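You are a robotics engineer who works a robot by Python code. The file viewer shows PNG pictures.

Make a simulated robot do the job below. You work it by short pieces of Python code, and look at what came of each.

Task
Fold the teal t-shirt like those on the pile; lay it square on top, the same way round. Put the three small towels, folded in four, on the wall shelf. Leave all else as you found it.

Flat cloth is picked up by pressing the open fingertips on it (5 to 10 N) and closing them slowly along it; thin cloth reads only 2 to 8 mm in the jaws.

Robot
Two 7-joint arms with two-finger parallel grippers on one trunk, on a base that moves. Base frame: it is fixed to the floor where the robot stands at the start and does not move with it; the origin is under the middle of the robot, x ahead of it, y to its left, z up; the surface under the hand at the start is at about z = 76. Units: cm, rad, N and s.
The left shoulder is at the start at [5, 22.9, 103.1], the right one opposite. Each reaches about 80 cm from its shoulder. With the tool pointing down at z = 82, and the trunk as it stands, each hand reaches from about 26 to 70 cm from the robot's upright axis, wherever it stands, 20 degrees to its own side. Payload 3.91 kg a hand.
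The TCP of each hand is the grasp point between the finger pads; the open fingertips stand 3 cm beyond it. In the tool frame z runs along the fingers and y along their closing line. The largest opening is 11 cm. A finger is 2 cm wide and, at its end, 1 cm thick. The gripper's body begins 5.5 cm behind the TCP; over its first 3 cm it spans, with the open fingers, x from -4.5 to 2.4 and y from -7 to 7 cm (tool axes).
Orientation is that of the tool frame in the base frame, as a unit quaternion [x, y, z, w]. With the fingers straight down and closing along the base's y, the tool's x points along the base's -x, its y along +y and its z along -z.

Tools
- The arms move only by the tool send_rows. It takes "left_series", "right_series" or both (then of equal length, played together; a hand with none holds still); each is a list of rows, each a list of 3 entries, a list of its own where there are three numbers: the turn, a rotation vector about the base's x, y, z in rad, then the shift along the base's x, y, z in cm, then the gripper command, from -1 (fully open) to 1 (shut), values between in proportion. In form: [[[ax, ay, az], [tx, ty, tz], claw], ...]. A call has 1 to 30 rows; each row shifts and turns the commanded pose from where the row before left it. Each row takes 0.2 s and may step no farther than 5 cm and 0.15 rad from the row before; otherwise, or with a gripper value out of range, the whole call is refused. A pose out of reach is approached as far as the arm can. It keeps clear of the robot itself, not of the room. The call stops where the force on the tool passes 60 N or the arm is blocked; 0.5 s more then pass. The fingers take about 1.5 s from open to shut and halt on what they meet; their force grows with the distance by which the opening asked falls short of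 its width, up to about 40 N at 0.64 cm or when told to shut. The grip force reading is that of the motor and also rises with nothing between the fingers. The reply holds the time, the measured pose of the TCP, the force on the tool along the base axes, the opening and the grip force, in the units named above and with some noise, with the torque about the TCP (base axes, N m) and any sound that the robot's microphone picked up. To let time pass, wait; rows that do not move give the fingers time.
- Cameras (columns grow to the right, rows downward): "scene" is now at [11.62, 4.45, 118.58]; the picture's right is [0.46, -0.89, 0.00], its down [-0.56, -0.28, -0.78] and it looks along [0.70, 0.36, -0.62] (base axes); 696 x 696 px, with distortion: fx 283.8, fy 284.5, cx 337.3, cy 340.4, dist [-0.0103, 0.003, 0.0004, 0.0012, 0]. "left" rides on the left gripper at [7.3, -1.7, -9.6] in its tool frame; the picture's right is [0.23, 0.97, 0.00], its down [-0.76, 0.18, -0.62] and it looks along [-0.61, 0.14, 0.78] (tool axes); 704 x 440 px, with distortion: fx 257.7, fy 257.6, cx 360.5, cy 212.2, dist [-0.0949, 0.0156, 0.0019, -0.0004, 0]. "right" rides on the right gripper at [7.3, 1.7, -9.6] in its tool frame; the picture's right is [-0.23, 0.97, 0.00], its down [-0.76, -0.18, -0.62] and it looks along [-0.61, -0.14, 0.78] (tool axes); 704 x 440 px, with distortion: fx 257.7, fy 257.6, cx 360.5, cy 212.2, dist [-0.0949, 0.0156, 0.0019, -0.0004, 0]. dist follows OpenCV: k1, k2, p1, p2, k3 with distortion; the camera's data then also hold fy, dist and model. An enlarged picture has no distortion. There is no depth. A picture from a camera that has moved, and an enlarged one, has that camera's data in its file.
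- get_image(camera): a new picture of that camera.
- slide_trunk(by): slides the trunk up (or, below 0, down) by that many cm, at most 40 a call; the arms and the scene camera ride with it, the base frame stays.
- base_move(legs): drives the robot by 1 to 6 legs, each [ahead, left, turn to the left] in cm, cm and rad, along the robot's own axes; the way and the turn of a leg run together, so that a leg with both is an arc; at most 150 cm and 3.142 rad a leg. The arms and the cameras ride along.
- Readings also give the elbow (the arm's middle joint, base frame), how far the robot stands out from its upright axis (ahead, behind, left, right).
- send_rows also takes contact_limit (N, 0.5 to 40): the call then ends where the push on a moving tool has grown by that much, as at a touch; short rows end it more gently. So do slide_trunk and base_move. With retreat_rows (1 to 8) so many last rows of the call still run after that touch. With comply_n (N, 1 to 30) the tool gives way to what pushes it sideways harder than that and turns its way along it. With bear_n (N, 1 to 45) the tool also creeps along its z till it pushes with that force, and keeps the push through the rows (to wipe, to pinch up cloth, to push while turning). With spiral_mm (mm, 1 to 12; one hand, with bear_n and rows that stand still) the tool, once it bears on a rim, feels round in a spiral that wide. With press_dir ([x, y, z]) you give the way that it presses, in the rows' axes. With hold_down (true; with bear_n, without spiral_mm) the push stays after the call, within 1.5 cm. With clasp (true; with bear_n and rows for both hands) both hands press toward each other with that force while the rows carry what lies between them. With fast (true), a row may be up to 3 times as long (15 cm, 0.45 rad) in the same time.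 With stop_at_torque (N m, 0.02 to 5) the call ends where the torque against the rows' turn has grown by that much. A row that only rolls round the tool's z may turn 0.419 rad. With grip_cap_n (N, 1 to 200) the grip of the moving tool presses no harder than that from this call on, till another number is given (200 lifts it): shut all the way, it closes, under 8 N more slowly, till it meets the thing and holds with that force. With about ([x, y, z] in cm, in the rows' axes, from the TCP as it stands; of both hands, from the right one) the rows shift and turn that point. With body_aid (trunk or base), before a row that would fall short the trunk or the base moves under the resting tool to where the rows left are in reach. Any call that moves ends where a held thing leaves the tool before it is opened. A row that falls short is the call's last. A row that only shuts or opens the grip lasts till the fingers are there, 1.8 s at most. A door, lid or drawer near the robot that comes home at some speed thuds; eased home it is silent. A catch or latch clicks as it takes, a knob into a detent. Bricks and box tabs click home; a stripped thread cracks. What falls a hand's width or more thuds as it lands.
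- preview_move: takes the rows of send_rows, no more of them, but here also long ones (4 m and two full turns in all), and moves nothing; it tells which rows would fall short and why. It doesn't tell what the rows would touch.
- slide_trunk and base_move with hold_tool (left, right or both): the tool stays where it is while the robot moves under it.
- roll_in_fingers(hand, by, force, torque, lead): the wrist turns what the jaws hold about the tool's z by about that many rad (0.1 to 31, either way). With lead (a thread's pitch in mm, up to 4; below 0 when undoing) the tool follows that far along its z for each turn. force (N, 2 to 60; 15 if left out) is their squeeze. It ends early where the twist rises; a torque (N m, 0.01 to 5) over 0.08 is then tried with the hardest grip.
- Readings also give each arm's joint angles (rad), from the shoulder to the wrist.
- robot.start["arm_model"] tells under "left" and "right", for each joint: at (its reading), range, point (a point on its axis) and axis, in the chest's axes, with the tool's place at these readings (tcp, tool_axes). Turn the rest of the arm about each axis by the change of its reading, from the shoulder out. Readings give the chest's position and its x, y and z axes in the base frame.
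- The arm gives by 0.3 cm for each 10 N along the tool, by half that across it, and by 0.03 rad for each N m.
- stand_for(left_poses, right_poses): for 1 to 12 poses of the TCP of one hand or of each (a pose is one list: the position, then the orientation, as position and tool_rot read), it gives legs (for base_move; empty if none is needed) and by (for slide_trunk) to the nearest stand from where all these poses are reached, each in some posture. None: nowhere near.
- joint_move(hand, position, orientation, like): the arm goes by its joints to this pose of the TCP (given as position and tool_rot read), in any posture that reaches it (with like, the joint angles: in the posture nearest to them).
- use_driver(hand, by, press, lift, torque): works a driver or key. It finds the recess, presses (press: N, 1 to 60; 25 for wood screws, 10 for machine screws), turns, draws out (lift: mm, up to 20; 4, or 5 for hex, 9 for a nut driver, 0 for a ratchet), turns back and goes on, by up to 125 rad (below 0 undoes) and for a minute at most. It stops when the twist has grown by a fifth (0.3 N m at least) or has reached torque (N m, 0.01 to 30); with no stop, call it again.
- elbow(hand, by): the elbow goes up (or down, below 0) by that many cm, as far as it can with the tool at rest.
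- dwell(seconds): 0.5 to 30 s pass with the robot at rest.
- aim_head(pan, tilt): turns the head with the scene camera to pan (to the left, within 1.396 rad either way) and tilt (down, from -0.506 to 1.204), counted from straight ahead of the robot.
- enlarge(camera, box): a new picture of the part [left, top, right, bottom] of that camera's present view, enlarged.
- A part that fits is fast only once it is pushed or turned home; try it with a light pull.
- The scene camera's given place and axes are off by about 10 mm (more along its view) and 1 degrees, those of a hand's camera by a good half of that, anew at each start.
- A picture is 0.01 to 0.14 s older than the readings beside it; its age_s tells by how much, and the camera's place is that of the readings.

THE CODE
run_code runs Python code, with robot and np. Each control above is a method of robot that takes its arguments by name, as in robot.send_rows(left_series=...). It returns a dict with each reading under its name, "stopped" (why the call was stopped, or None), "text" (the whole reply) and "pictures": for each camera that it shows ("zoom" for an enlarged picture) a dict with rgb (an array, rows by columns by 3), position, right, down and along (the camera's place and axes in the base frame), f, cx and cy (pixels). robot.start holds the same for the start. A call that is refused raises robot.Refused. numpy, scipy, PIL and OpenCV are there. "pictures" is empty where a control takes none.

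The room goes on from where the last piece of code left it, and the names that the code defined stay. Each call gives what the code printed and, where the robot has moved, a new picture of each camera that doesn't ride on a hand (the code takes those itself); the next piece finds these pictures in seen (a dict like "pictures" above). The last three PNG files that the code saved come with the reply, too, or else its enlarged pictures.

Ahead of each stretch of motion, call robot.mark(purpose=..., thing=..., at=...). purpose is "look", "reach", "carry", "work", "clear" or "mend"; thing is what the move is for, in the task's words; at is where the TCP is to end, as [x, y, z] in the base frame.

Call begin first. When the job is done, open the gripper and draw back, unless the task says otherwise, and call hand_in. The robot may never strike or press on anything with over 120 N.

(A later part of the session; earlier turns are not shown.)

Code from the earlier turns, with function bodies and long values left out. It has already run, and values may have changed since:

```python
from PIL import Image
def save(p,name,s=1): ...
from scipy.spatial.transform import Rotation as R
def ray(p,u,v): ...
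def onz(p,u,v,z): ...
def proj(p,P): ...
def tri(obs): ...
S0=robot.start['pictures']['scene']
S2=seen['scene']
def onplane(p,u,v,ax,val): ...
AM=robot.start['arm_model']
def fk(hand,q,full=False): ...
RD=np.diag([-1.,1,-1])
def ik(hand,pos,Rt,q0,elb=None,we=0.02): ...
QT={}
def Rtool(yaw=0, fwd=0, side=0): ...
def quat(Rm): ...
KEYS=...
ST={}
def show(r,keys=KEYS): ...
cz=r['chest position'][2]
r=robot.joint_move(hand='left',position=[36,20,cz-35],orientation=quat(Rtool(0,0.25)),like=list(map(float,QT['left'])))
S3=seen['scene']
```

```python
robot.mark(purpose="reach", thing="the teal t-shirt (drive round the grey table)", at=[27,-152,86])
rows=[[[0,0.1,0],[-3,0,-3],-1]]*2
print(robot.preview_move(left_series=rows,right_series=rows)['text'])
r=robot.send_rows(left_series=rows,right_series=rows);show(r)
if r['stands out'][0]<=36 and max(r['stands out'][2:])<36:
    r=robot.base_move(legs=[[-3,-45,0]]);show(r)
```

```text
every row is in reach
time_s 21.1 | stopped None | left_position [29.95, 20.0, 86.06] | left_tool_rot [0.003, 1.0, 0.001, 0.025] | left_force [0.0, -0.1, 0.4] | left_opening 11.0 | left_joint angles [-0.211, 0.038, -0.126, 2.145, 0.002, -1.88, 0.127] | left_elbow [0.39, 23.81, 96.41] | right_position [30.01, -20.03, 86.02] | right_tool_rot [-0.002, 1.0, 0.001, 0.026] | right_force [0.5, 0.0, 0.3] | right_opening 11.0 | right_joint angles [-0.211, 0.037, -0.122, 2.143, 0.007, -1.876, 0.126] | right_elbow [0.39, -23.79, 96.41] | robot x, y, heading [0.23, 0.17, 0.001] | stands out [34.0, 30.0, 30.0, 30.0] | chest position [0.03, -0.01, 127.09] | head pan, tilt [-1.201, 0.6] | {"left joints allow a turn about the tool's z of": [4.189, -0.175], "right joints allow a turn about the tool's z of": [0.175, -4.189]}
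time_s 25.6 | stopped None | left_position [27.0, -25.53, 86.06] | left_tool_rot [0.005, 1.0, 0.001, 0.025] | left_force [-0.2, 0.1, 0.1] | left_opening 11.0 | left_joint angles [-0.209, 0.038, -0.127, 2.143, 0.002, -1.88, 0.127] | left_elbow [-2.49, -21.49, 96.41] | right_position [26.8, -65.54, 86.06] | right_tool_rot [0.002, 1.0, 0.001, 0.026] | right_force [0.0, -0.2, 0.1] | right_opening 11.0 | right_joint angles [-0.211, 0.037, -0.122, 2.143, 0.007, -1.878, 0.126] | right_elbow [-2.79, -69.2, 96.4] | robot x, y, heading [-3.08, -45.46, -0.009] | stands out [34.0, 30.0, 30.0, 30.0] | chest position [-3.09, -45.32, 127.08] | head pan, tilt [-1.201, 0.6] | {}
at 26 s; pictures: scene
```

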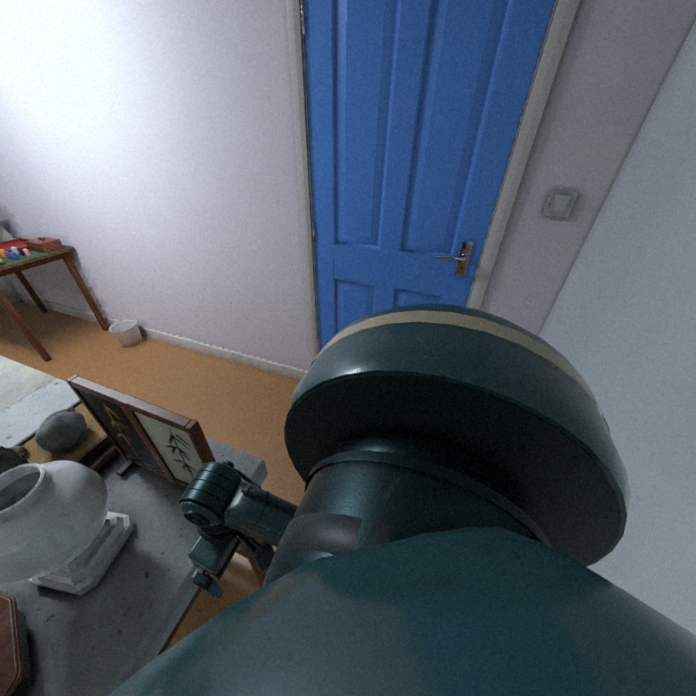

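```python
S4=seen['scene']
print('screen near top',tri([(S3,324,305),(S4,196,421)]))
print('handle',tri([(S3,474,232),(S4,464,258)]))
print('switch',tri([(S3,548,187),(S4,560,204)]))
print('corner', onplane(S4,541,333,1,-190),onplane(S4,696,22,1,-190))
print('table corner',onz(S4,266,462,76),onz(S4,265,478,76))
for n,(u,v) in dict(wf1=(300,380),wf2=(145,336),bin=(130,345),leg=(108,329),leg2=(48,359)).items(): print(n,onz(S4,u,v,0))
r=robot.get_image(camera='right');save(r['pictures']['right'],'r.png')
```

```text
screen near top (array([ 36.29, -75.45, 106.  ]), [0.010446140699806337, 0.010446140699824398])
handle (array([  -3.93, -175.17,  107.19]), [0.06160164309875674, 0.061601643098756965])
switch (array([ -29.2 , -176.97,  128.1 ]), [0.47693258295915847, 0.4769325829591515])
corner [ -45.04 -190.     72.79] [ -45.9  -190.    170.35]
table corner [ 35.92 -88.14  76.  ] [ 33.8  -84.35  76.  ]
wf1 [  85.38 -192.02    0.  ]
wf2 [ 246.11 -194.17    0.  ]
bin [ 245.97 -178.94    0.  ]
leg [ 290.33 -190.35    0.  ]
leg2 [ 291.51 -140.34    0.  ]
at 26 s; pictures: r.png
```

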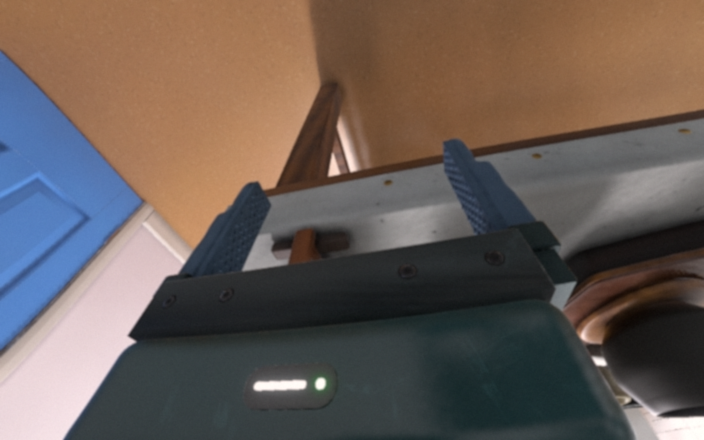

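```python
def pose(): return np.array(ST['robot x, y, heading'],float)
def leg_to(x,y,h=None,frm=None):
    p=pose() if frm is None else np.array(frm,float)
    if h is None: h=p[2]
    dh=(h-p[2]+np.pi)%(2*np.pi)-np.pi
    d=np.array([x,y])-p[:2]
    c,s=np.cos(p[2]),np.sin(p[2]);dl=np.array([c*d[0]+s*d[1],-s*d[0]+c*d[1]])
    if abs(dh)>1e-6:   # constant twist: invert the arc
        V=np.array([[np.sin(dh),-(1-np.cos(dh))],[1-np.cos(dh),np.sin(dh)]])/dh
        dl=np.linalg.solve(V,dl)
    return [float(dl[0]),float(dl[1]),float(dh)]
robot.mark(purpose="reach", thing="the teal t-shirt (drive round the grey table)", at=[160,-153,86])
r=robot.aim_head(pan=0.35,tilt=0.5)
l1=leg_to(-2,-133,0);l2=leg_to(130,-133,0,frm=[-2,-133,0])
print(l1,l2)
r=robot.base_move(legs=[l1,l2]);show(r)
```

```text
[1.473922709989681, -87.53454910420226, 0.008999999999999897] [132.0, 0.0, 0.0]
time_s 42.0 | stopped None | left_position [158.17, -113.3, 86.05] | left_tool_rot [-0.004, 1.0, 0.001, 0.025] | left_force [-0.2, -0.4, 0.1] | left_opening 11.0 | left_joint angles [-0.209, 0.038, -0.127, 2.143, 0.002, -1.88, 0.127] | left_elbow [128.7, -109.83, 96.4] | right_position [158.68, -153.31, 86.07] | right_tool_rot [-0.007, 1.0, 0.001, 0.026] | right_force [0.2, -0.3, -0.2] | right_opening 11.0 | right_joint angles [-0.211, 0.037, -0.122, 2.143, 0.007, -1.878, 0.126] | right_elbow [129.2, -157.4, 96.41] | robot x, y, heading [128.4, -133.42, 0.011] | stands out [34.0, 30.0, 30.0, 30.0] | chest position [128.42, -133.59, 127.06] | head pan, tilt [0.353, 0.497] | {}
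at 42 s; pictures: scene
```

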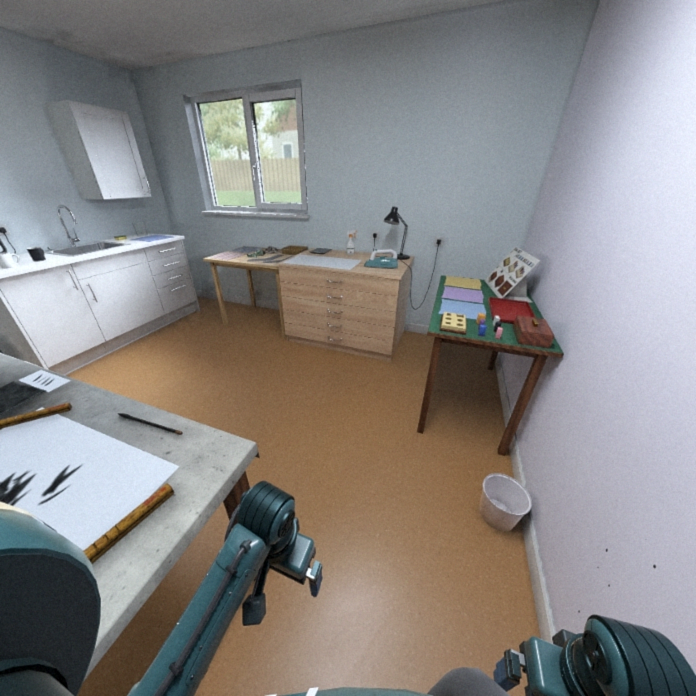

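```python
S5=seen['scene']
for n,(u,v) in dict(wf1=(548,640),wf2=(515,470),bin=(500,530),binl=(484,520),leg=(503,454),leg2=(420,432),chest=(392,358),chest2=(280,340),k1=(55,378),k2=(198,312),t=(224,321)).items(): print(n,onz(S5,u,v,0))
for n,(u,v) in dict(c=(256,441),e=(0,354),e2=(100,640),g=(428,333),g2=(562,352)).items(): print(n,onz(S5,u,v,76))
print('binrim',onz(S5,482,487,16),onz(S5,531,505,16))
```

```text
wf1 [ 204.01 -187.72    0.  ]
wf2 [ 279.21 -187.74    0.  ]
bin [ 239.66 -175.81    0.  ]
binl [ 242.04 -168.95    0.  ]
leg [ 289.26 -182.6     0.  ]
leg2 [ 289.45 -132.75    0.  ]
chest [375.35 -96.94   0.  ]
chest2 [368.76  22.13   0.  ]
k1 [239.59 168.9    0.  ]
k2 [397.66 163.16   0.  ]
t [386.88 111.7    0.  ]
c [189.77 -84.73  76.  ]
e [190.21  58.39  76.  ]
e2 [143.36 -85.11  76.  ]
g [ 283.59 -127.23   76.  ]
g2 [ 285.78 -188.15   76.  ]
binrim [ 247.58 -164.77   16.  ] [ 245.8  -185.31   16.  ]
at 42 s; pictures: none, as the robot has not moved
```

```python
robot.mark(purpose="reach", thing="the teal t-shirt (drive round the grey table)", at=[258,85,86])
a=[200,-130,0];b=[239,-91,np.pi/2];c=[235,55,np.pi/2]
legs=[leg_to(*a),leg_to(*b,frm=a),leg_to(*c,frm=b)]
print(legs)
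r=robot.base_move(legs=legs);show(r)
r=robot.aim_head(pan=0.75,tilt=0.5);show(r,['head pan, tilt'])
```

```text
[[71.61808803187738, 3.026165514930332, -0.01100000000000012], [61.261056745000964, 3.4006717855584167e-15, 1.5707963267948966], [146.0, 4.000000000000009, 0.0]]
time_s 56.5 | stopped None | left_position [215.93, 84.6, 86.08] | left_tool_rot [-0.699, 0.715, 0.018, 0.017] | left_force [0.0, 0.1, 0.1] | left_opening 11.0 | left_joint angles [-0.209, 0.038, -0.127, 2.143, 0.002, -1.88, 0.127] | left_elbow [211.61, 55.19, 96.4] | right_position [255.9, 83.93, 86.07] | right_tool_rot [-0.702, 0.712, 0.019, 0.018] | right_force [0.1, -0.1, 0.1] | right_opening 11.0 | right_joint angles [-0.211, 0.037, -0.122, 2.143, 0.007, -1.878, 0.126] | right_elbow [259.21, 54.4, 96.4] | robot x, y, heading [235.37, 54.37, 1.553] | stands out [34.0, 30.0, 30.0, 30.0] | chest position [235.32, 54.26, 127.08] | head pan, tilt [0.353, 0.497] | {'cut short': 'leg 2'}
head pan, tilt [0.75, 0.497] | {}
at 58 s; pictures: scene
```

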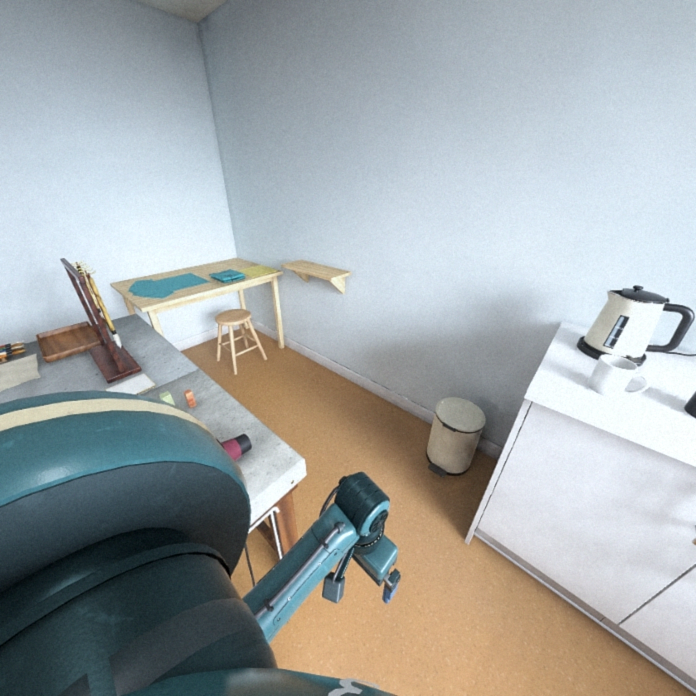

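```python
S6=seen['scene']
for n,(u,v) in dict(k1=(467,543),pedal=(438,474),binl=(427,455),binr=(468,470),wf=(380,397),wf2=(300,354),leg=(281,348),stool1=(236,374),stool2=(266,360),stool3=(218,361),stool4=(248,348)).items(): print(n,onz(S6,u,v,0))
for n,(u,v) in dict(c=(305,458),c2=(135,314),c3=(200,368),w1=(111,284),w2=(282,271),w3=(236,258),w4=(141,308)).items(): print(n,onz(S6,u,v,76))
print('counter',onz(S6,524,396,90),onz(S6,560,322,90))
z=robot.enlarge(camera='scene',box=[100,190,360,400]);Z6=z['pictures']['zoom']
z=robot.enlarge(camera='scene',box=[170,230,290,320]);Z6b=z['pictures']['zoom']
z=robot.enlarge(camera='scene',box=[200,400,380,640])
```

```text
k1 [226.04 157.17   0.  ]
pedal [200.4 182.3   0. ]
binl [189.67 190.24   0.  ]
binr [212.23 196.4    0.  ]
wf [137.28 216.22   0.  ]
wf2 [ 42.34 217.41   0.  ]
leg [ 19.14 212.28   0.  ]
stool1 [ 25.94 157.4    0.  ]
stool2 [ 26.61 188.6    0.  ]
stool3 [ -5.66 157.21   0.  ]
stool4 [ -5.87 189.8    0.  ]
c [184.54  99.97  76.  ]
c2 [ 29.36 100.76  76.  ]
c3 [117.01 100.74  76.  ]
w1 [-54.56 107.31  76.  ]
w2 [ 17.67 223.55  76.  ]
w3 [-62.67 224.05  76.  ]
w4 [ 21.2  106.49  76.  ]
counter [225.53 150.78  90.  ] [225.46 220.56  90.  ]
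at 58 s; pictures: 026_zoom.png, 027_zoom.png, 028_zoom.png
```

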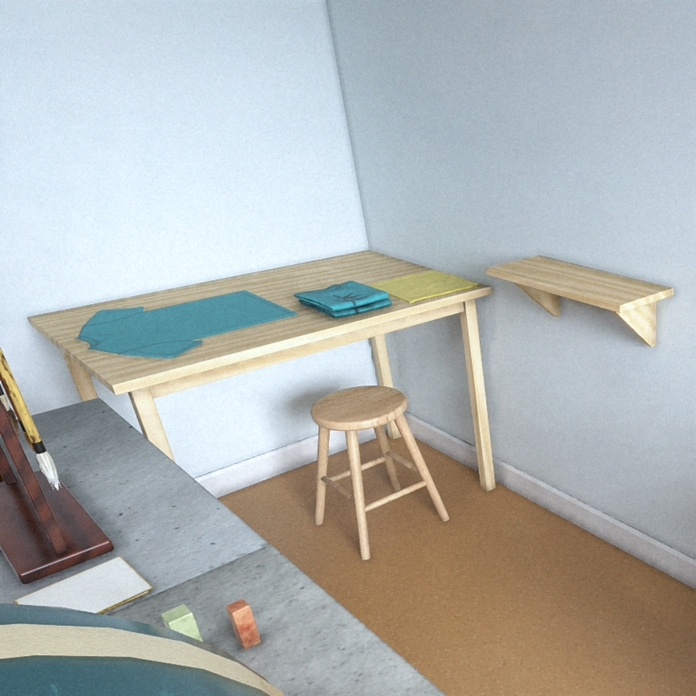

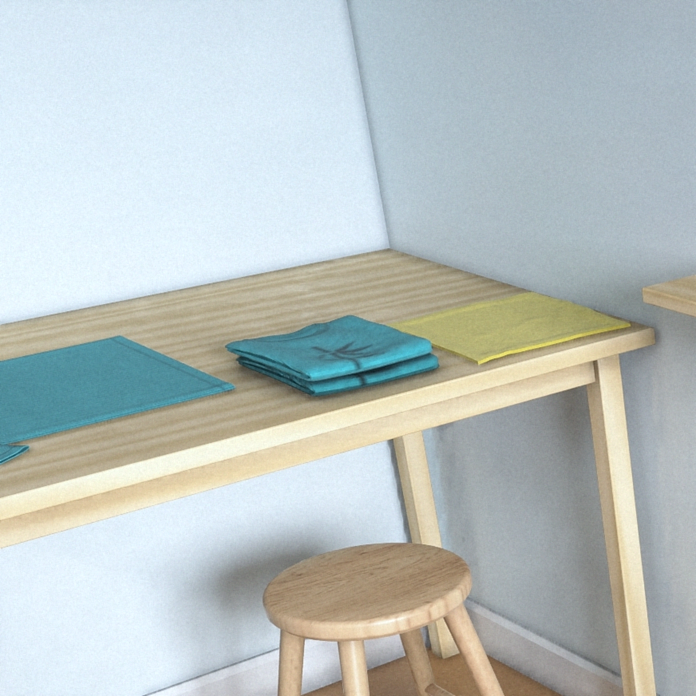

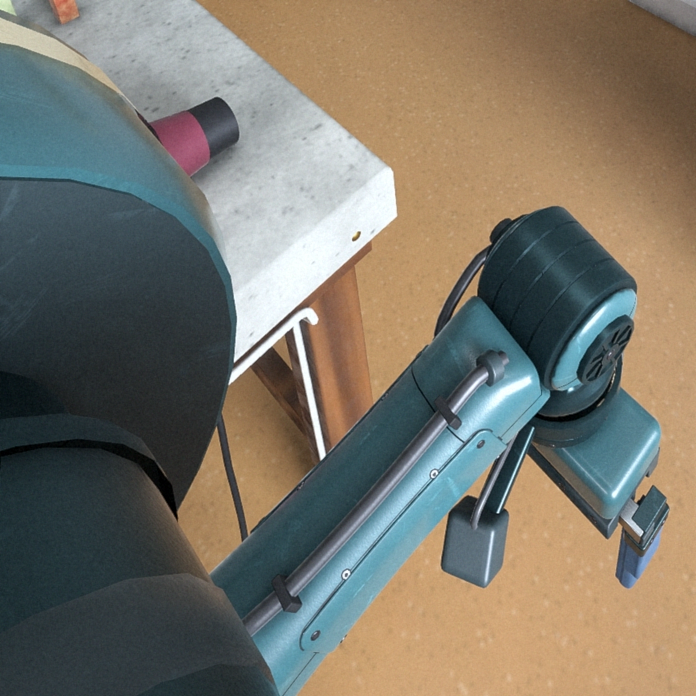

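```python
r=robot.get_image(camera='left');L6=r['pictures']['left'];save(L6,'l.png',1.5)
r=robot.get_image(camera='right');R6=r['pictures']['right'];save(R6,'r.png',1.5)
print(L6['position'],R6['position'])
print(ST.get('cut short'))
```

```text
[217.55  76.84  95.24] [254.09  76.36  95.3 ]
leg 2
at 58 s; pictures: l.png, r.png
```

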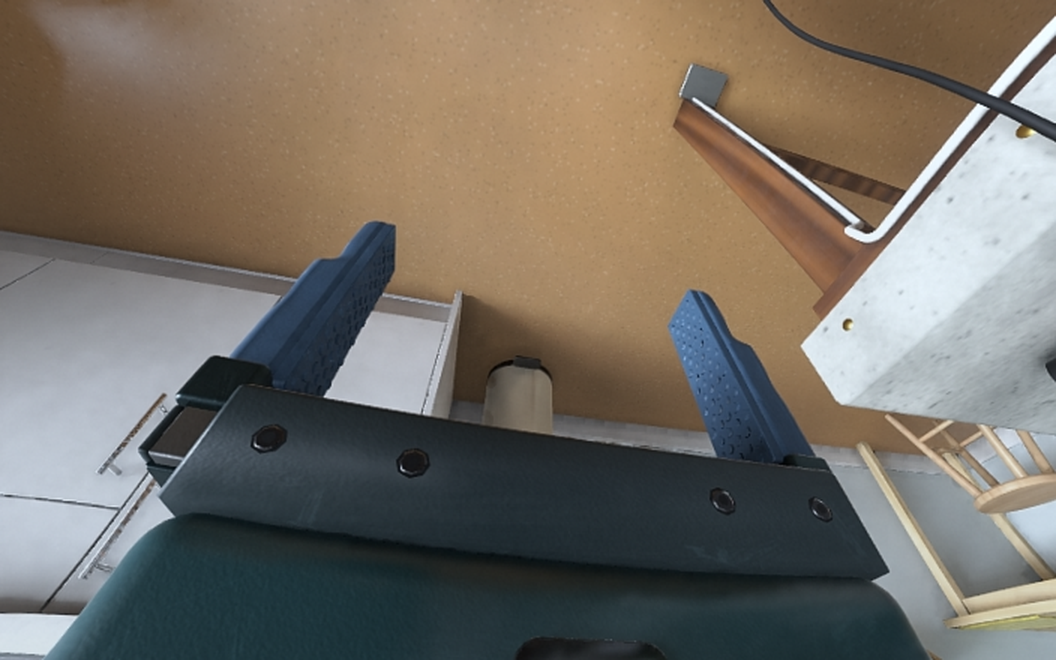

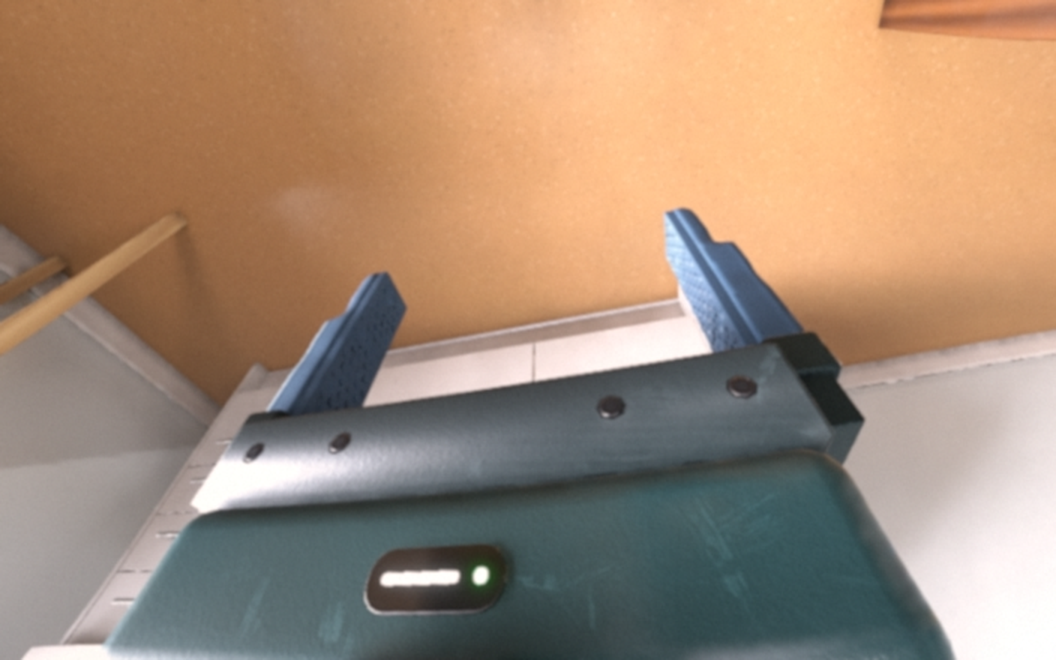

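```python
print('table corner top',tri([(S6,305,458),(L6,840/1.5,403/1.5)]),onz(L6,840/1.5,403/1.5,76))
print('table corner bot',tri([(S6,306,473),(L6,802/1.5,343/1.5)]))
print('leg',onz(L6,673/1.5,125/1.5,0),onz(R6,880/1.5,27/1.5,0),'box',onz(L6,680/1.5,95/1.5,0),onz(L6,692/1.5,64/1.5,0))
print('counter foot',onz(L6,459/1.5,291/1.5,0),onz(S6,467,543,0),tri([(S6,467,543),(L6,459/1.5,291/1.5)]))
print('pedal',onz(L6,527/1.5,357/1.5,2))
print('counter top corner', onplane(S6,524,396,0,226),onplane(S6,524,396,0,228))
print('wood leg',onz(L6,862/1.5,443/1.5,0),tri([(S6,281,348),(L6,862/1.5,443/1.5)]))
```

```text
table corner top (array([182.68, 100.79,  73.44]), [0.5219374553894249, 0.521937455389394]) [186.62  97.53  76.  ]
table corner bot (array([180.73, 102.1 ,  63.44]), [0.6505872628101, 0.650587262810115])
leg [183.42  93.67   0.  ] [182.22  95.44   0.  ] box [184.43  87.19   0.  ] [184.38  80.7    0.  ]
counter foot [228.49 153.38   0.  ] [226.04 157.17   0.  ] (array([227.44, 157.19,  -2.57]), [1.9789333904774995, 1.978933390477505])
pedal [202.7  176.21   2.  ]
counter top corner [226.   136.9   98.81] [228.    77.98 136.17]
wood leg [ 26.65 206.22   0.  ] (array([ -1.75, 226.22, -14.26]), [0.625800220421677, 0.6258002204217009])
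at 58 s; pictures: none, as the robot has not moved
```

```python
robot.mark(purpose="reach", thing="the teal t-shirt (drive through the gap by the counter)", at=[226,133,86])
r=robot.base_move(legs=[leg_to(238.5,98.7,2.49)]);show(r);print(r['text'][-300:])
r=robot.aim_head(pan=0.0,tilt=0.75);show(r,['head pan, tilt'])
```

```text
time_s 60.7 | stopped None | left_position [202.53, 101.34, 86.06] | left_tool_rot [0.946, -0.324, -0.024, -0.008] | left_force [0.1, 0.2, 0.1] | left_opening 11.0 | left_joint angles [-0.209, 0.038, -0.126, 2.143, 0.002, -1.88, 0.127] | left_elbow [223.5, 80.31, 96.41] | right_position [226.87, 133.07, 86.07] | right_tool_rot [0.947, -0.32, -0.025, -0.008] | right_force [0.1, -0.1, -0.2] | right_opening 11.0 | right_joint angles [-0.211, 0.037, -0.122, 2.143, 0.007, -1.878, 0.126] | right_elbow [252.6, 118.09, 96.39] | robot x, y, heading [238.63, 98.88, 2.482] | stands out [34.0, 30.0, 30.0, 30.0] | chest position [238.46, 98.89, 127.07] | head pan, tilt [0.75, 0.497] | {}
18.09, 96.39]
trunk travel left (down, up): [-49.1, 1.2]
robot x, y, heading: [238.63, 98.88, 2.482]
stands out: [34.0, 30.0, 30.0, 30.0]
chest position: [238.46, 98.89, 127.07]
chest axes: [[-0.7928, 0.6095, 0.0005], [-0.6095, -0.7928, -0.0001], [0.0003, -0.0004, 1.0]]
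head pan, tilt: [0.75, 0.497]
head pan, tilt [0.0, 0.752] | {}
at 62 s; pictures: scene
```

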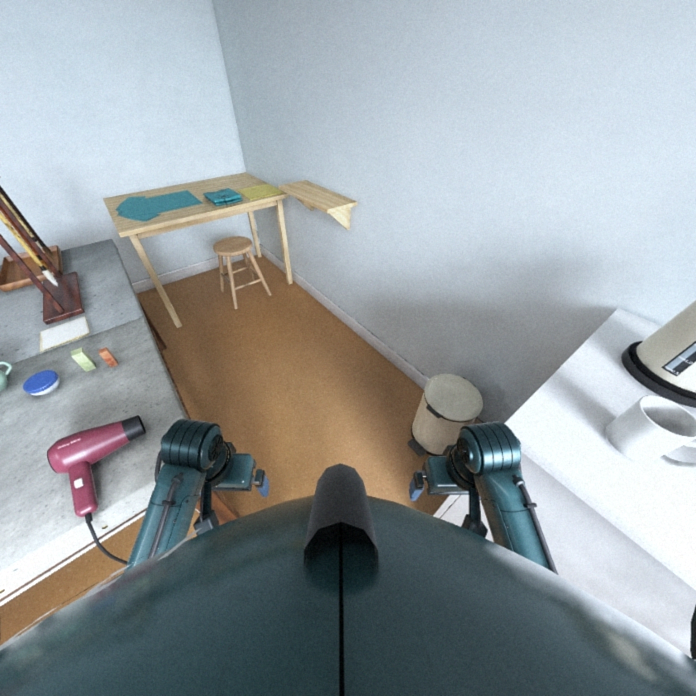

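```python
S7=seen['scene']
def inrob(P):
    p=pose();d=np.array(P[:2])-p[:2];c,s=np.cos(p[2]),np.sin(p[2]);return np.array([c*d[0]+s*d[1],-s*d[0]+c*d[1],P[2]])
r=robot.get_image(camera='left');L7=r['pictures']['left'];save(L7,'l.png',1.5)
r=robot.get_image(camera='right');R7=r['pictures']['right'];save(R7,'r.png',1.5)
X,e=tri([(S6,524,396),(S7,492,436)]);print('counter corner',X,e,inrob(X))
X,e=tri([(S6,560,322),(S7,618,308)]);print('counter back',X,e)
for z in(88,90,92):print(z,inrob(onz(S7,492,436,z)))
print('table edge',onz(S7,188,418,76),onz(S7,143,316,76),onz(S7,0,588,76),onz(S7,140,508,76))
z=robot.enlarge(camera='scene',box=[420,360,640,580]);save(z['pictures']['zoom'],'z.png')
```

```text
counter corner [225.52 144.46  94.03] [0.22253099920807975, 0.22253099920804523] [ 38.23 -28.    94.03]
counter back [225.7  207.79  94.46] [0.0008120457303130627, 0.0008120457303775548]
88 [ 41.68 -31.41  88.  ]
90 [ 40.6  -30.24  90.  ]
92 [ 39.52 -29.07  92.  ]
table edge [172.45  99.89  76.  ] [117.45  99.47  76.  ] [187.04  62.97  76.  ] [188.2   85.34  76.  ]
at 62 s; pictures: l.png, r.png, z.png
```

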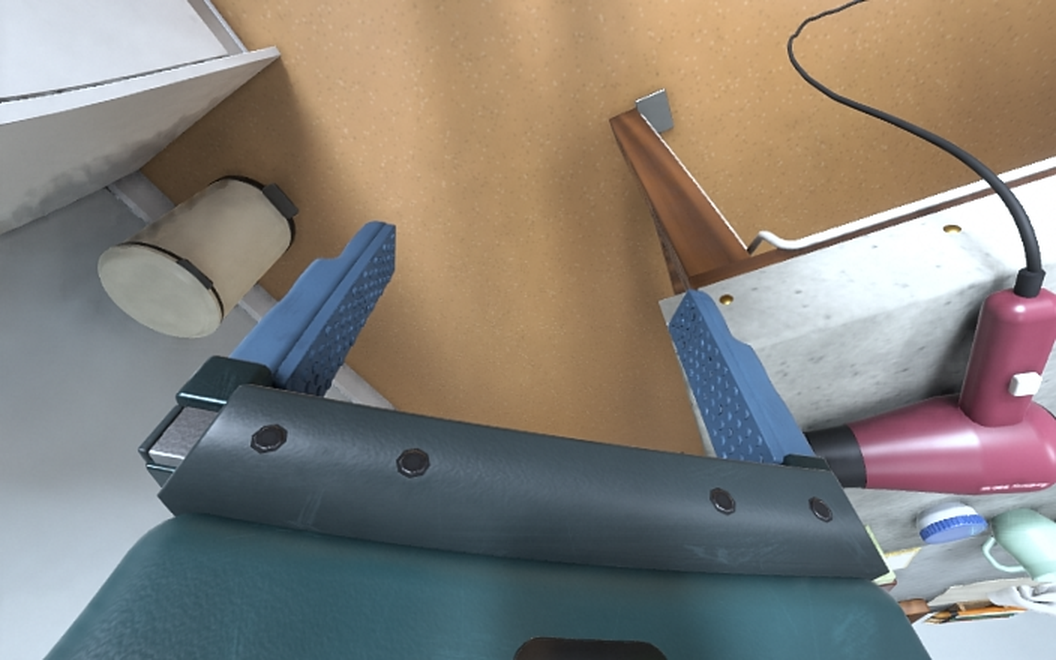

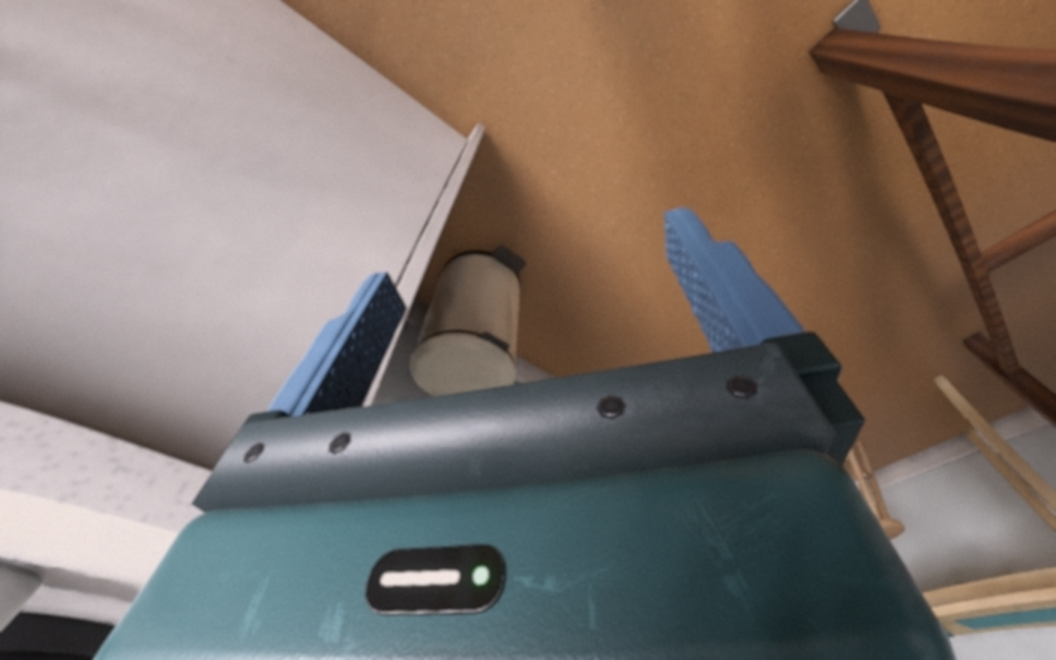

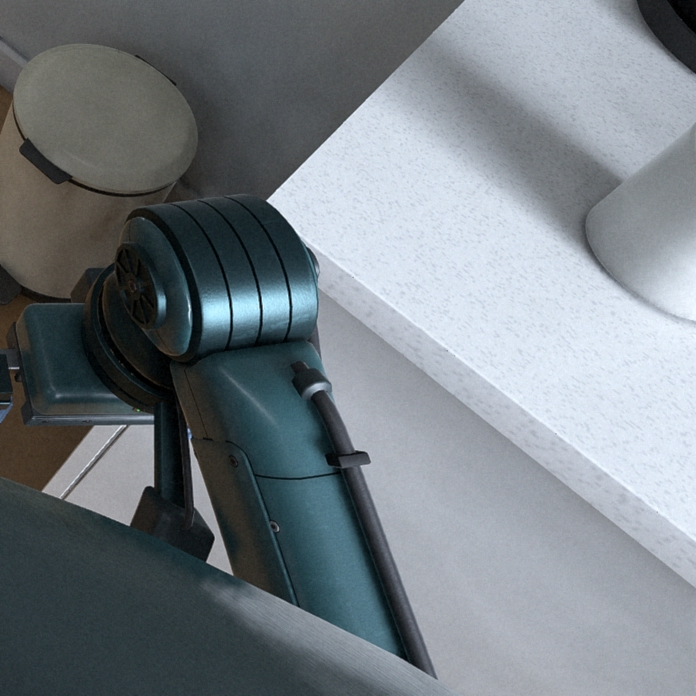

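```python
Z7=z['pictures']['zoom']
X,e=tri([(S6,524,396),(Z7,262,203)]);print('counter corner',X,e,inrob(X))
for zz in(88,90,92,94):print(zz,inrob(onz(Z7,262,203,zz)))
print('foot',inrob(onz(L7,280/1.5,54/1.5,0)),inrob(onz(R7,484/1.5,127/1.5,0)),inrob(tri([(L7,280/1.5,54/1.5),(R7,484/1.5,127/1.5)])[0]))
print('leg',inrob(onz(L7,610/1.5,120/1.5,0)),inrob(onz(R7,810/1.5,51/1.5,0)))
X,e=tri([(L7,658/1.5,299/1.5),(L6,802/1.5,343/1.5)]);print('table corner bottom',X,e,inrob(X))
print('pedal',inrob(onz(L7,298/1.5,212/1.5,2)),inrob(onz(R7,524/1.5,264/1.5,2)))
```

```text
counter corner [225.17 153.04  88.6 ] [0.28497063112837645, 0.2849706311283134] [ 43.76 -34.57  88.6 ]
88 [ 44.36 -34.81  88.  ]
90 [ 43.18 -33.51  90.  ]
92 [ 41.99 -32.21  92.  ]
94 [ 40.81 -30.91  94.  ]
foot [ 42.38 -36.01   0.  ] [ 43.87 -35.23   0.  ] [ 42.6  -34.76   2.39]
leg [41.03 38.31  0.  ] [42.52 38.99 -0.  ]
table corner bottom [186.28  97.59  68.46] [0.059219486900839086, 0.05921948690079442] [40.58 33.08 68.46]
pedal [ 80.28 -36.28   2.  ] [ 81.84 -35.28   2.  ]
at 62 s; pictures: none, as the robot has not moved
```

```python
robot.mark(purpose="reach", thing="the teal t-shirt (drive through the gap to its table)", at=[85,172,86])
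r=robot.base_move(legs=[[76,1.2,0]]);show(r,['time_s','stopped','robot x, y, heading','left_force','right_force'])
if r['stopped'] is None:
    r=robot.base_move(legs=[leg_to(115,152,np.pi)]);show(r,['time_s','stopped','robot x, y, heading','left_force','right_force'])
```

```text
time_s 66.4 | stopped None | robot x, y, heading [178.46, 144.75, 2.465] | left_force [-0.1, 0.1, 0.2] | right_force [0.0, 0.0, -0.2] | {}
time_s 69.9 | stopped None | robot x, y, heading [114.89, 151.97, -3.132] | left_force [-0.2, 0.0, 0.0] | right_force [-0.2, -0.1, -0.1] | {}
at 70 s; pictures: scene
```

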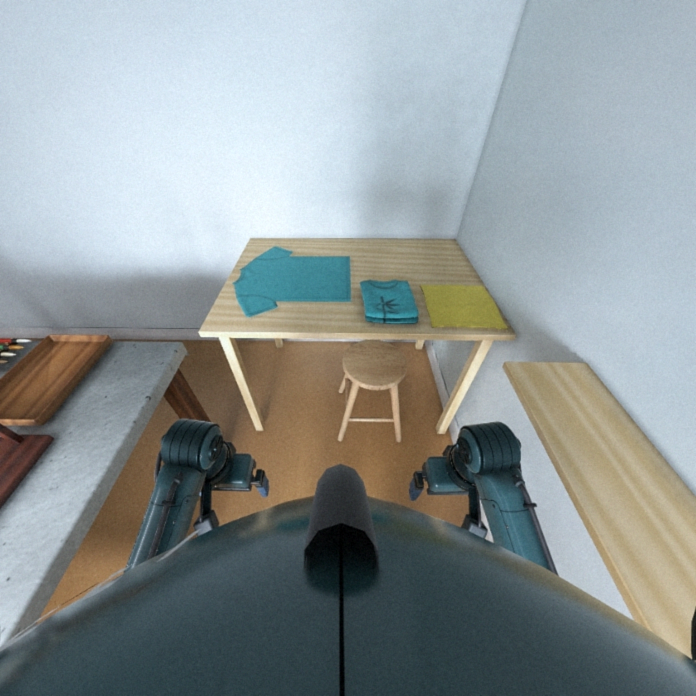

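```python
S8=seen['scene']
for n,a,b,c in [('FL',(141,308),(119,231),(199,331)),('FR',(282,271),(286,191),(516,335)),('BL',(111,284),(103,198),(251,238)),('BR',(236,258),(248,173),(457,239)),('shelf FL',(282,265),(279,186),(503,363)),('shelf BL',(301,260),(306,180),(586,363))]:
    print(n,tri([(S6,*a),(S7,*b),(S8,*c)]))
print('stool',onz(S8,340,441,0),onz(S8,399,442,0),'legs',onz(S8,260,431,0),onz(S8,441,434,0))
z=robot.enlarge(camera='scene',box=[215,200,375,360]);Z8a=z['pictures']['zoom']
z=robot.enlarge(camera='scene',box=[335,250,445,360]);Z8b=z['pictures']['zoom']
z=robot.enlarge(camera='scene',box=[410,250,525,365]);Z8c=z['pictures']['zoom']
```

```text
FL (array([ 32.02, 104.55,  79.7 ]), [0.2568848625372634, 0.4258650339840403, 0.2584404134620003])
FR (array([ 35.91, 208.41,  82.42]), [1.1694662290060611, 0.9961514100127681, 1.8441703157096416])
BL (array([-40.02, 105.02,  80.01]), [0.4928839789610744, 0.11170490740067336, 0.5024588082321078])
BR (array([-40.89, 212.77,  80.43]), [0.8183382970716152, 1.975493261935642, 1.5167572925122592])
shelf FL (array([ 58.31, 191.63,  93.37]), [1.5324977712120245, 1.1429309447130245, 2.6647777019805567])
shelf BL (array([ 56.83, 211.95,  92.99]), [1.3114196132531815, 1.1430091774174649, 2.445058563762517])
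stool [ 28.66 151.78   0.  ] [ 28.83 183.03   0.  ] legs [ 23.48 108.01   0.  ] [ 23.97 206.46   0.  ]
at 70 s; pictures: 040_zoom.png, 041_zoom.png, 042_zoom.png
```

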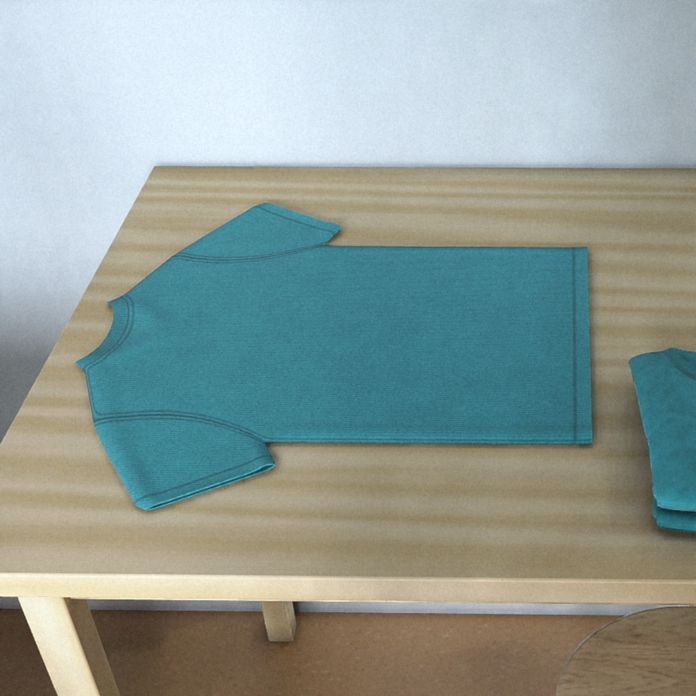

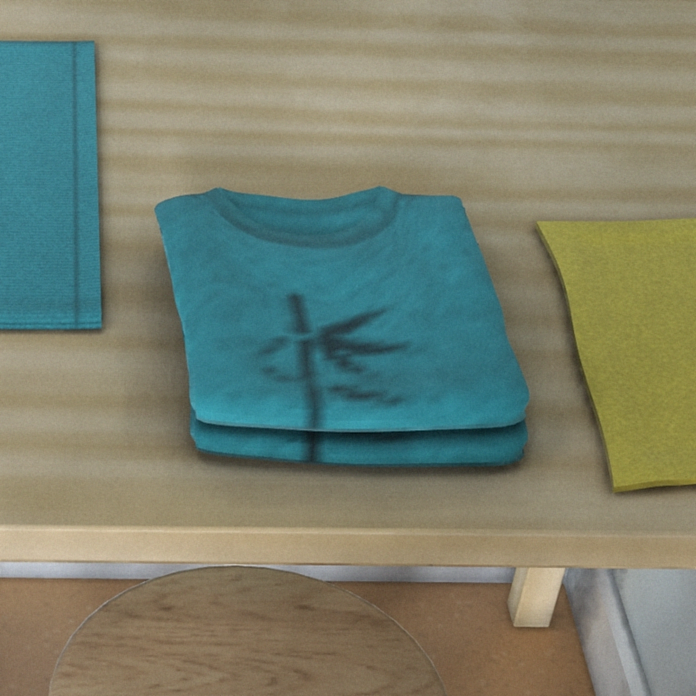

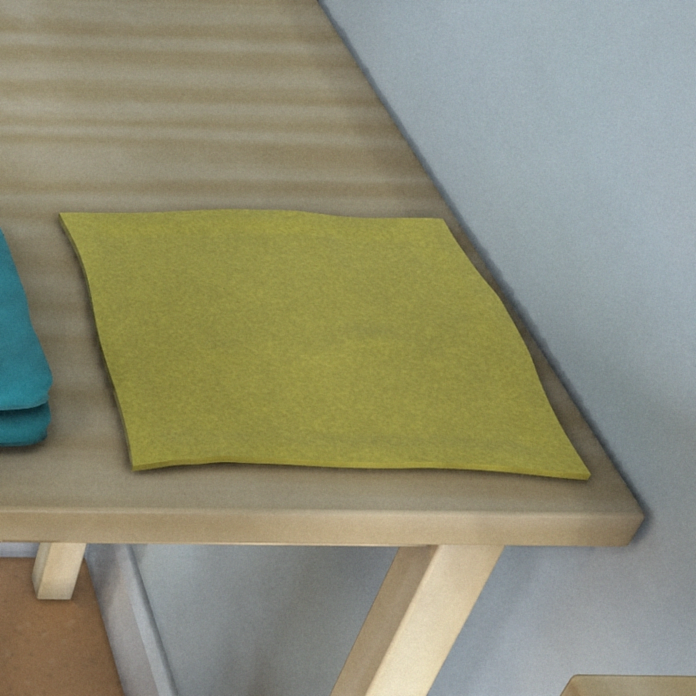

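```python
import os
print(sorted(os.listdir('.')))
def crop(p,box,name,s=4):
    im=Image.fromarray(np.asarray(p['rgb']).astype(np.uint8)).crop(box);im=im.resize((im.width*s,im.height*s),Image.BICUBIC);im.save(name)
def size(p,pts,z):
    P=np.array([onz(p,u,v,z) for u,v in pts]);print(P[:,:2].round(1).tolist(),[round(float(np.linalg.norm(P[i]-P[(i+1)%len(P)])),1) for i in range(len(P))])
print('navy');size(S0,[(318,398),(378,331),(487,361),(465,462)],76)
print('cream');size(S0,[(253,320),(308,278),(378,297),(338,347)],76)
print('yellow');size(Z8c,[(60,213),(443,218),(590,474),(133,465)],80.5)
print('orange');size(S0,[(351,357),(445,362),(442,412),(372,420)],78)
print('grey');size(S0,[(315,305),(350,292),(392,312),(345,341)],78)
print('pink');size(S0,[(388,305),(415,292),(444,320),(415,327)],77)
print('green table sheets');size(S5,[(445,277),(480,280),(481,289),(444,286)],76);size(S5,[(444,286),(482,290),(484,303),(442,298)],76);size(S5,[(442,299),(484,304),(487,320),(439,314)],76)
crop(S0,(240,265,500,475),'c0.png',4);crop(S5,(410,235,570,365),'c1.png',6);crop(S5,(0,190,430,300),'c2.png',3)
```

```text
['.link', '.mark', '.new', '.shown', 'l.png', 'now.json', 'pics', 'printed.txt', 'r.png', 's0.png', 's1.png', 's2.png', 'z.png']
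navy
[[41.6, 24.0], [67.0, 21.4], [67.6, -4.0], [41.0, -3.0]] [25.5, 25.3, 26.6, 26.9]
cream
[[56.5, 52.5], [84.0, 52.4], [82.9, 27.3], [56.9, 27.5]] [27.5, 25.1, 26.0, 25.1]
yellow
[[3.8, 183.1], [4.1, 208.3], [30.1, 206.9], [29.6, 181.9]] [25.2, 26.0, 25.0, 25.8]
orange
[[53.1, 22.4], [60.6, 4.2], [47.4, 2.3], [40.3, 12.5]] [19.7, 13.4, 12.5, 16.2]
grey
[[67.7, 40.0], [78.5, 34.5], [73.9, 20.3], [57.4, 25.9]] [12.1, 15.0, 17.4, 17.4]
pink
[[78.3, 22.8], [89.0, 18.0], [77.9, 7.5], [71.5, 13.3]] [11.7, 15.3, 8.7, 11.6]
green table sheets
[[398.0, -131.2], [399.2, -158.8], [373.8, -158.1], [371.4, -131.5]] [27.6, 25.4, 26.7, 26.6]
[[371.4, -131.5], [371.5, -158.7], [342.5, -158.2], [342.5, -131.4]] [27.2, 29.1, 26.7, 28.9]
[[340.4, -131.5], [340.4, -158.0], [313.1, -157.9], [312.3, -131.2]] [26.5, 27.4, 26.7, 28.1]
at 70 s; pictures: c0.png, c1.png, c2.png
```

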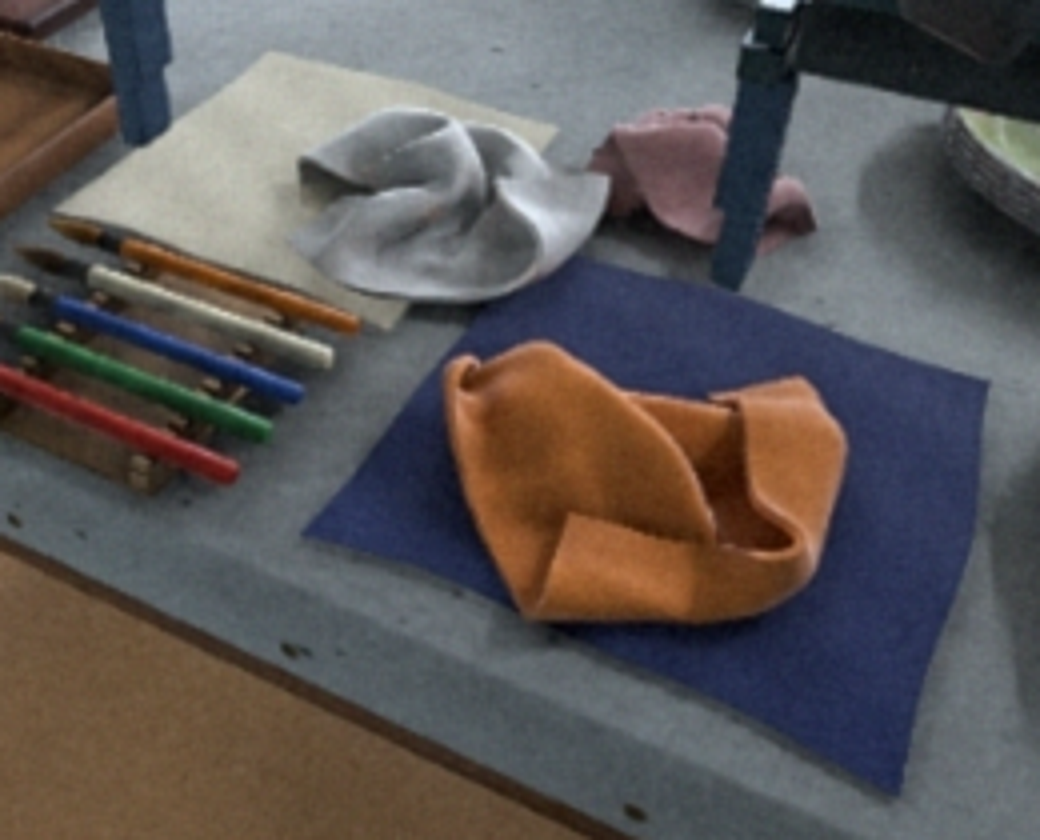

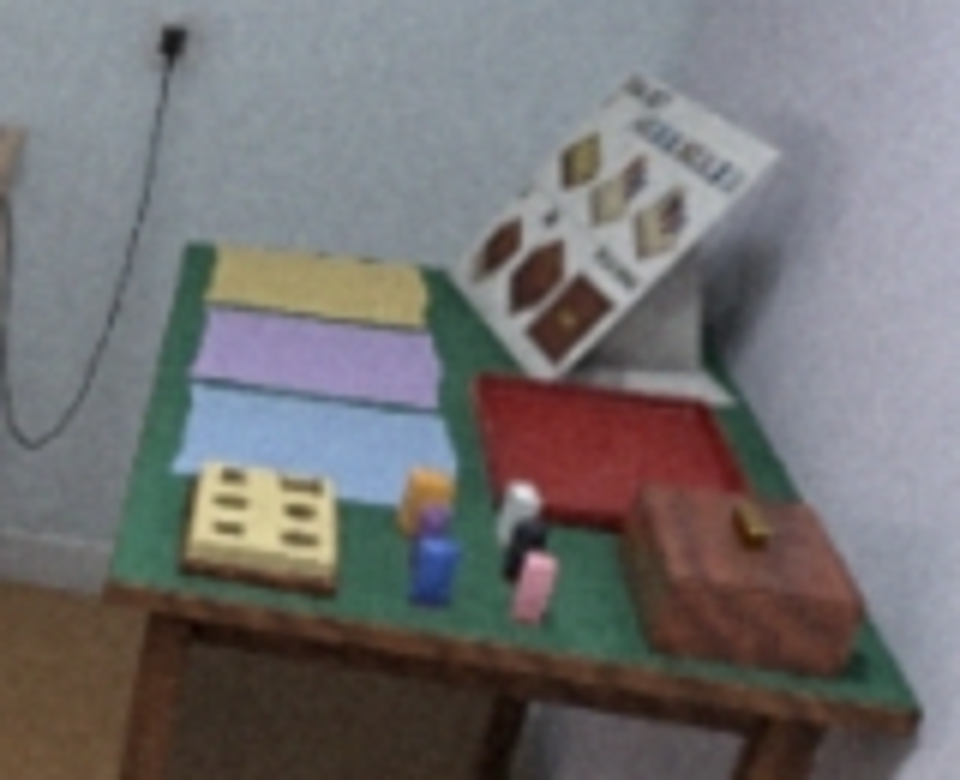

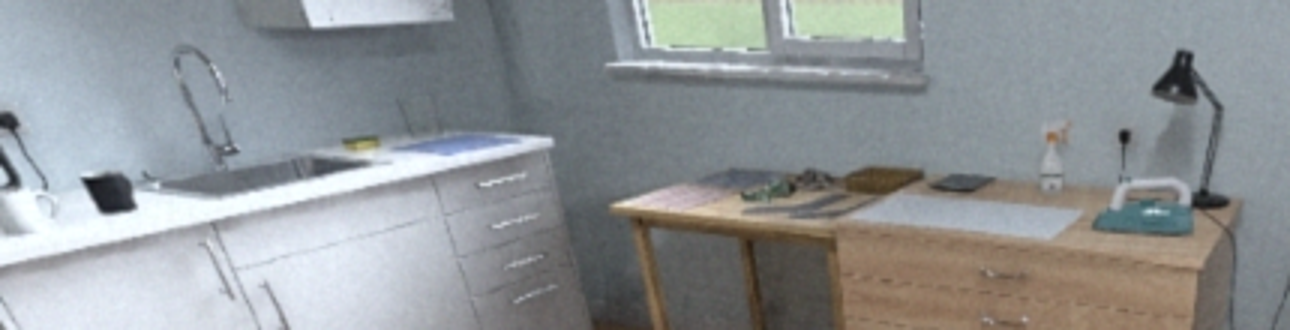

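```python
z=robot.enlarge(camera='scene',box=[415,275,470,335]);save(z['pictures']['zoom'],'y.png')
robot.mark(purpose="look", thing="the three small towels", at=[85,172,86])
r=robot.aim_head(pan=1.1,tilt=0.4);show(r,['head pan, tilt'])
```

```text
head pan, tilt [1.1, 0.398] | {}
at 72 s; pictures: scene, y.png
```

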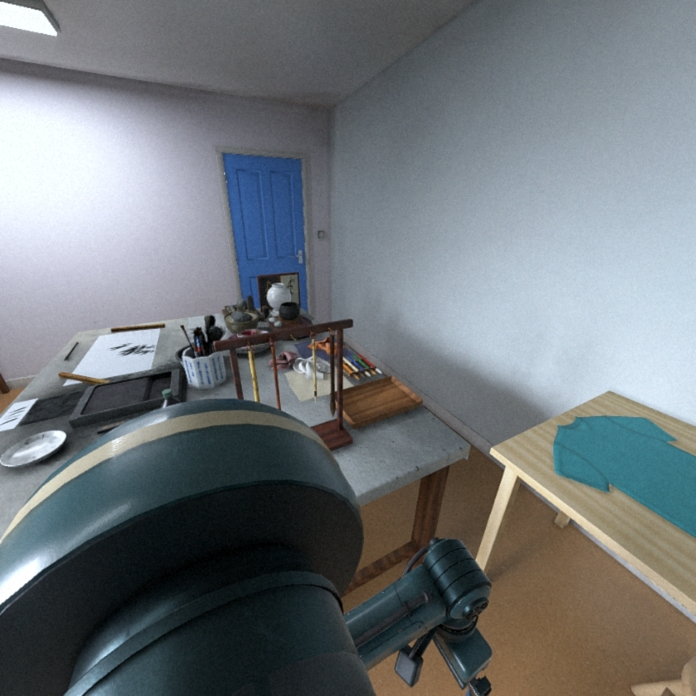

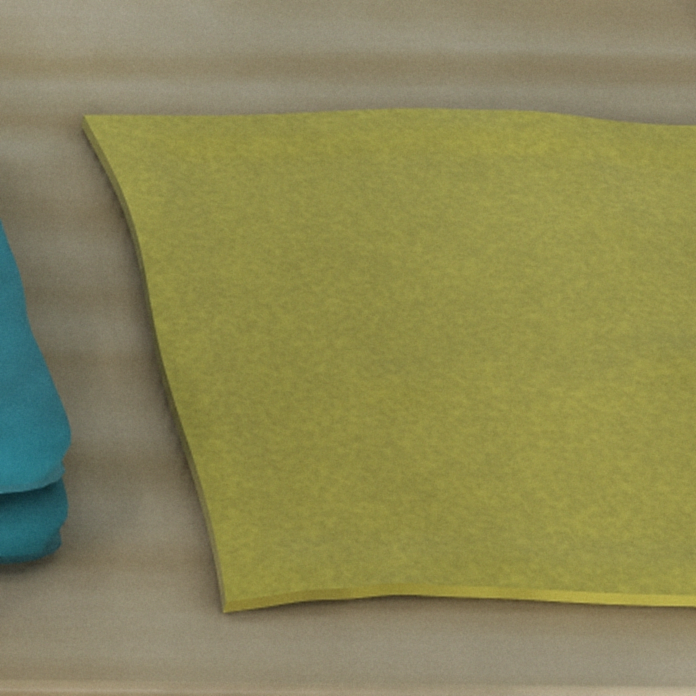

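```python
S9=seen['scene']
z=robot.enlarge(camera='scene',box=[262,315,382,415]);Z9=z['pictures']['zoom']
z=robot.enlarge(camera='scene',box=[280,350,340,410])
z=robot.enlarge(camera='scene',box=[290,325,350,375])
print(os.listdir('pics'))
```

```text
['001_scene.png', '002_left.png', '022_scene.json', '000_scene.png', '034_left.json', '013_scene.png', '041_zoom.json', '030_right.json', '036_zoom.json', '039_scene.png', '000_left.json', '003_right.png', '000_left.png', '040_zoom.json', '043_zoom.json', '033_scene.png', '019_right.png', '000_scene.json', '035_right.png', '048_zoom.json', '029_left.png', '025_scene.json', '039_scene.json', '005_scene.png', '040_zoom.png', '014_zoom.json', '013_scene.json', '009_zoom.png', '047_zoom.json', '027_zoom.json', '036_zoom.png', '005_scene.json', '035_right.json', '000_right.png', '014_zoom.png', '046_zoom.json', '026_zoom.json', '027_zoom.png', '042_zoom.png', '034_left.png', '047_zoom.png', '043_zoom.png', '002_left.json', '045_scene.png', '029_left.json', '025_scene.png', '048_zoom.png', '042_zoom.json', '041_zoom.png', '019_right.json', '046_zoom.png', '018_scene.json', '018_scene.png', '008_scene.png', '045_scene.json', '006_zoom.json', '006_zoom.png', '030_right.png', '033_scene.json', '022_scene.png', '008_scene.json', '028_zoom.png', '003_right.json', '009_zoom.json', '028_zoom.json', '026_zoom.png', '001_scene.json', '000_right.json']
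at 72 s; pictures: 046_zoom.png, 047_zoom.png, 048_zoom.png
```

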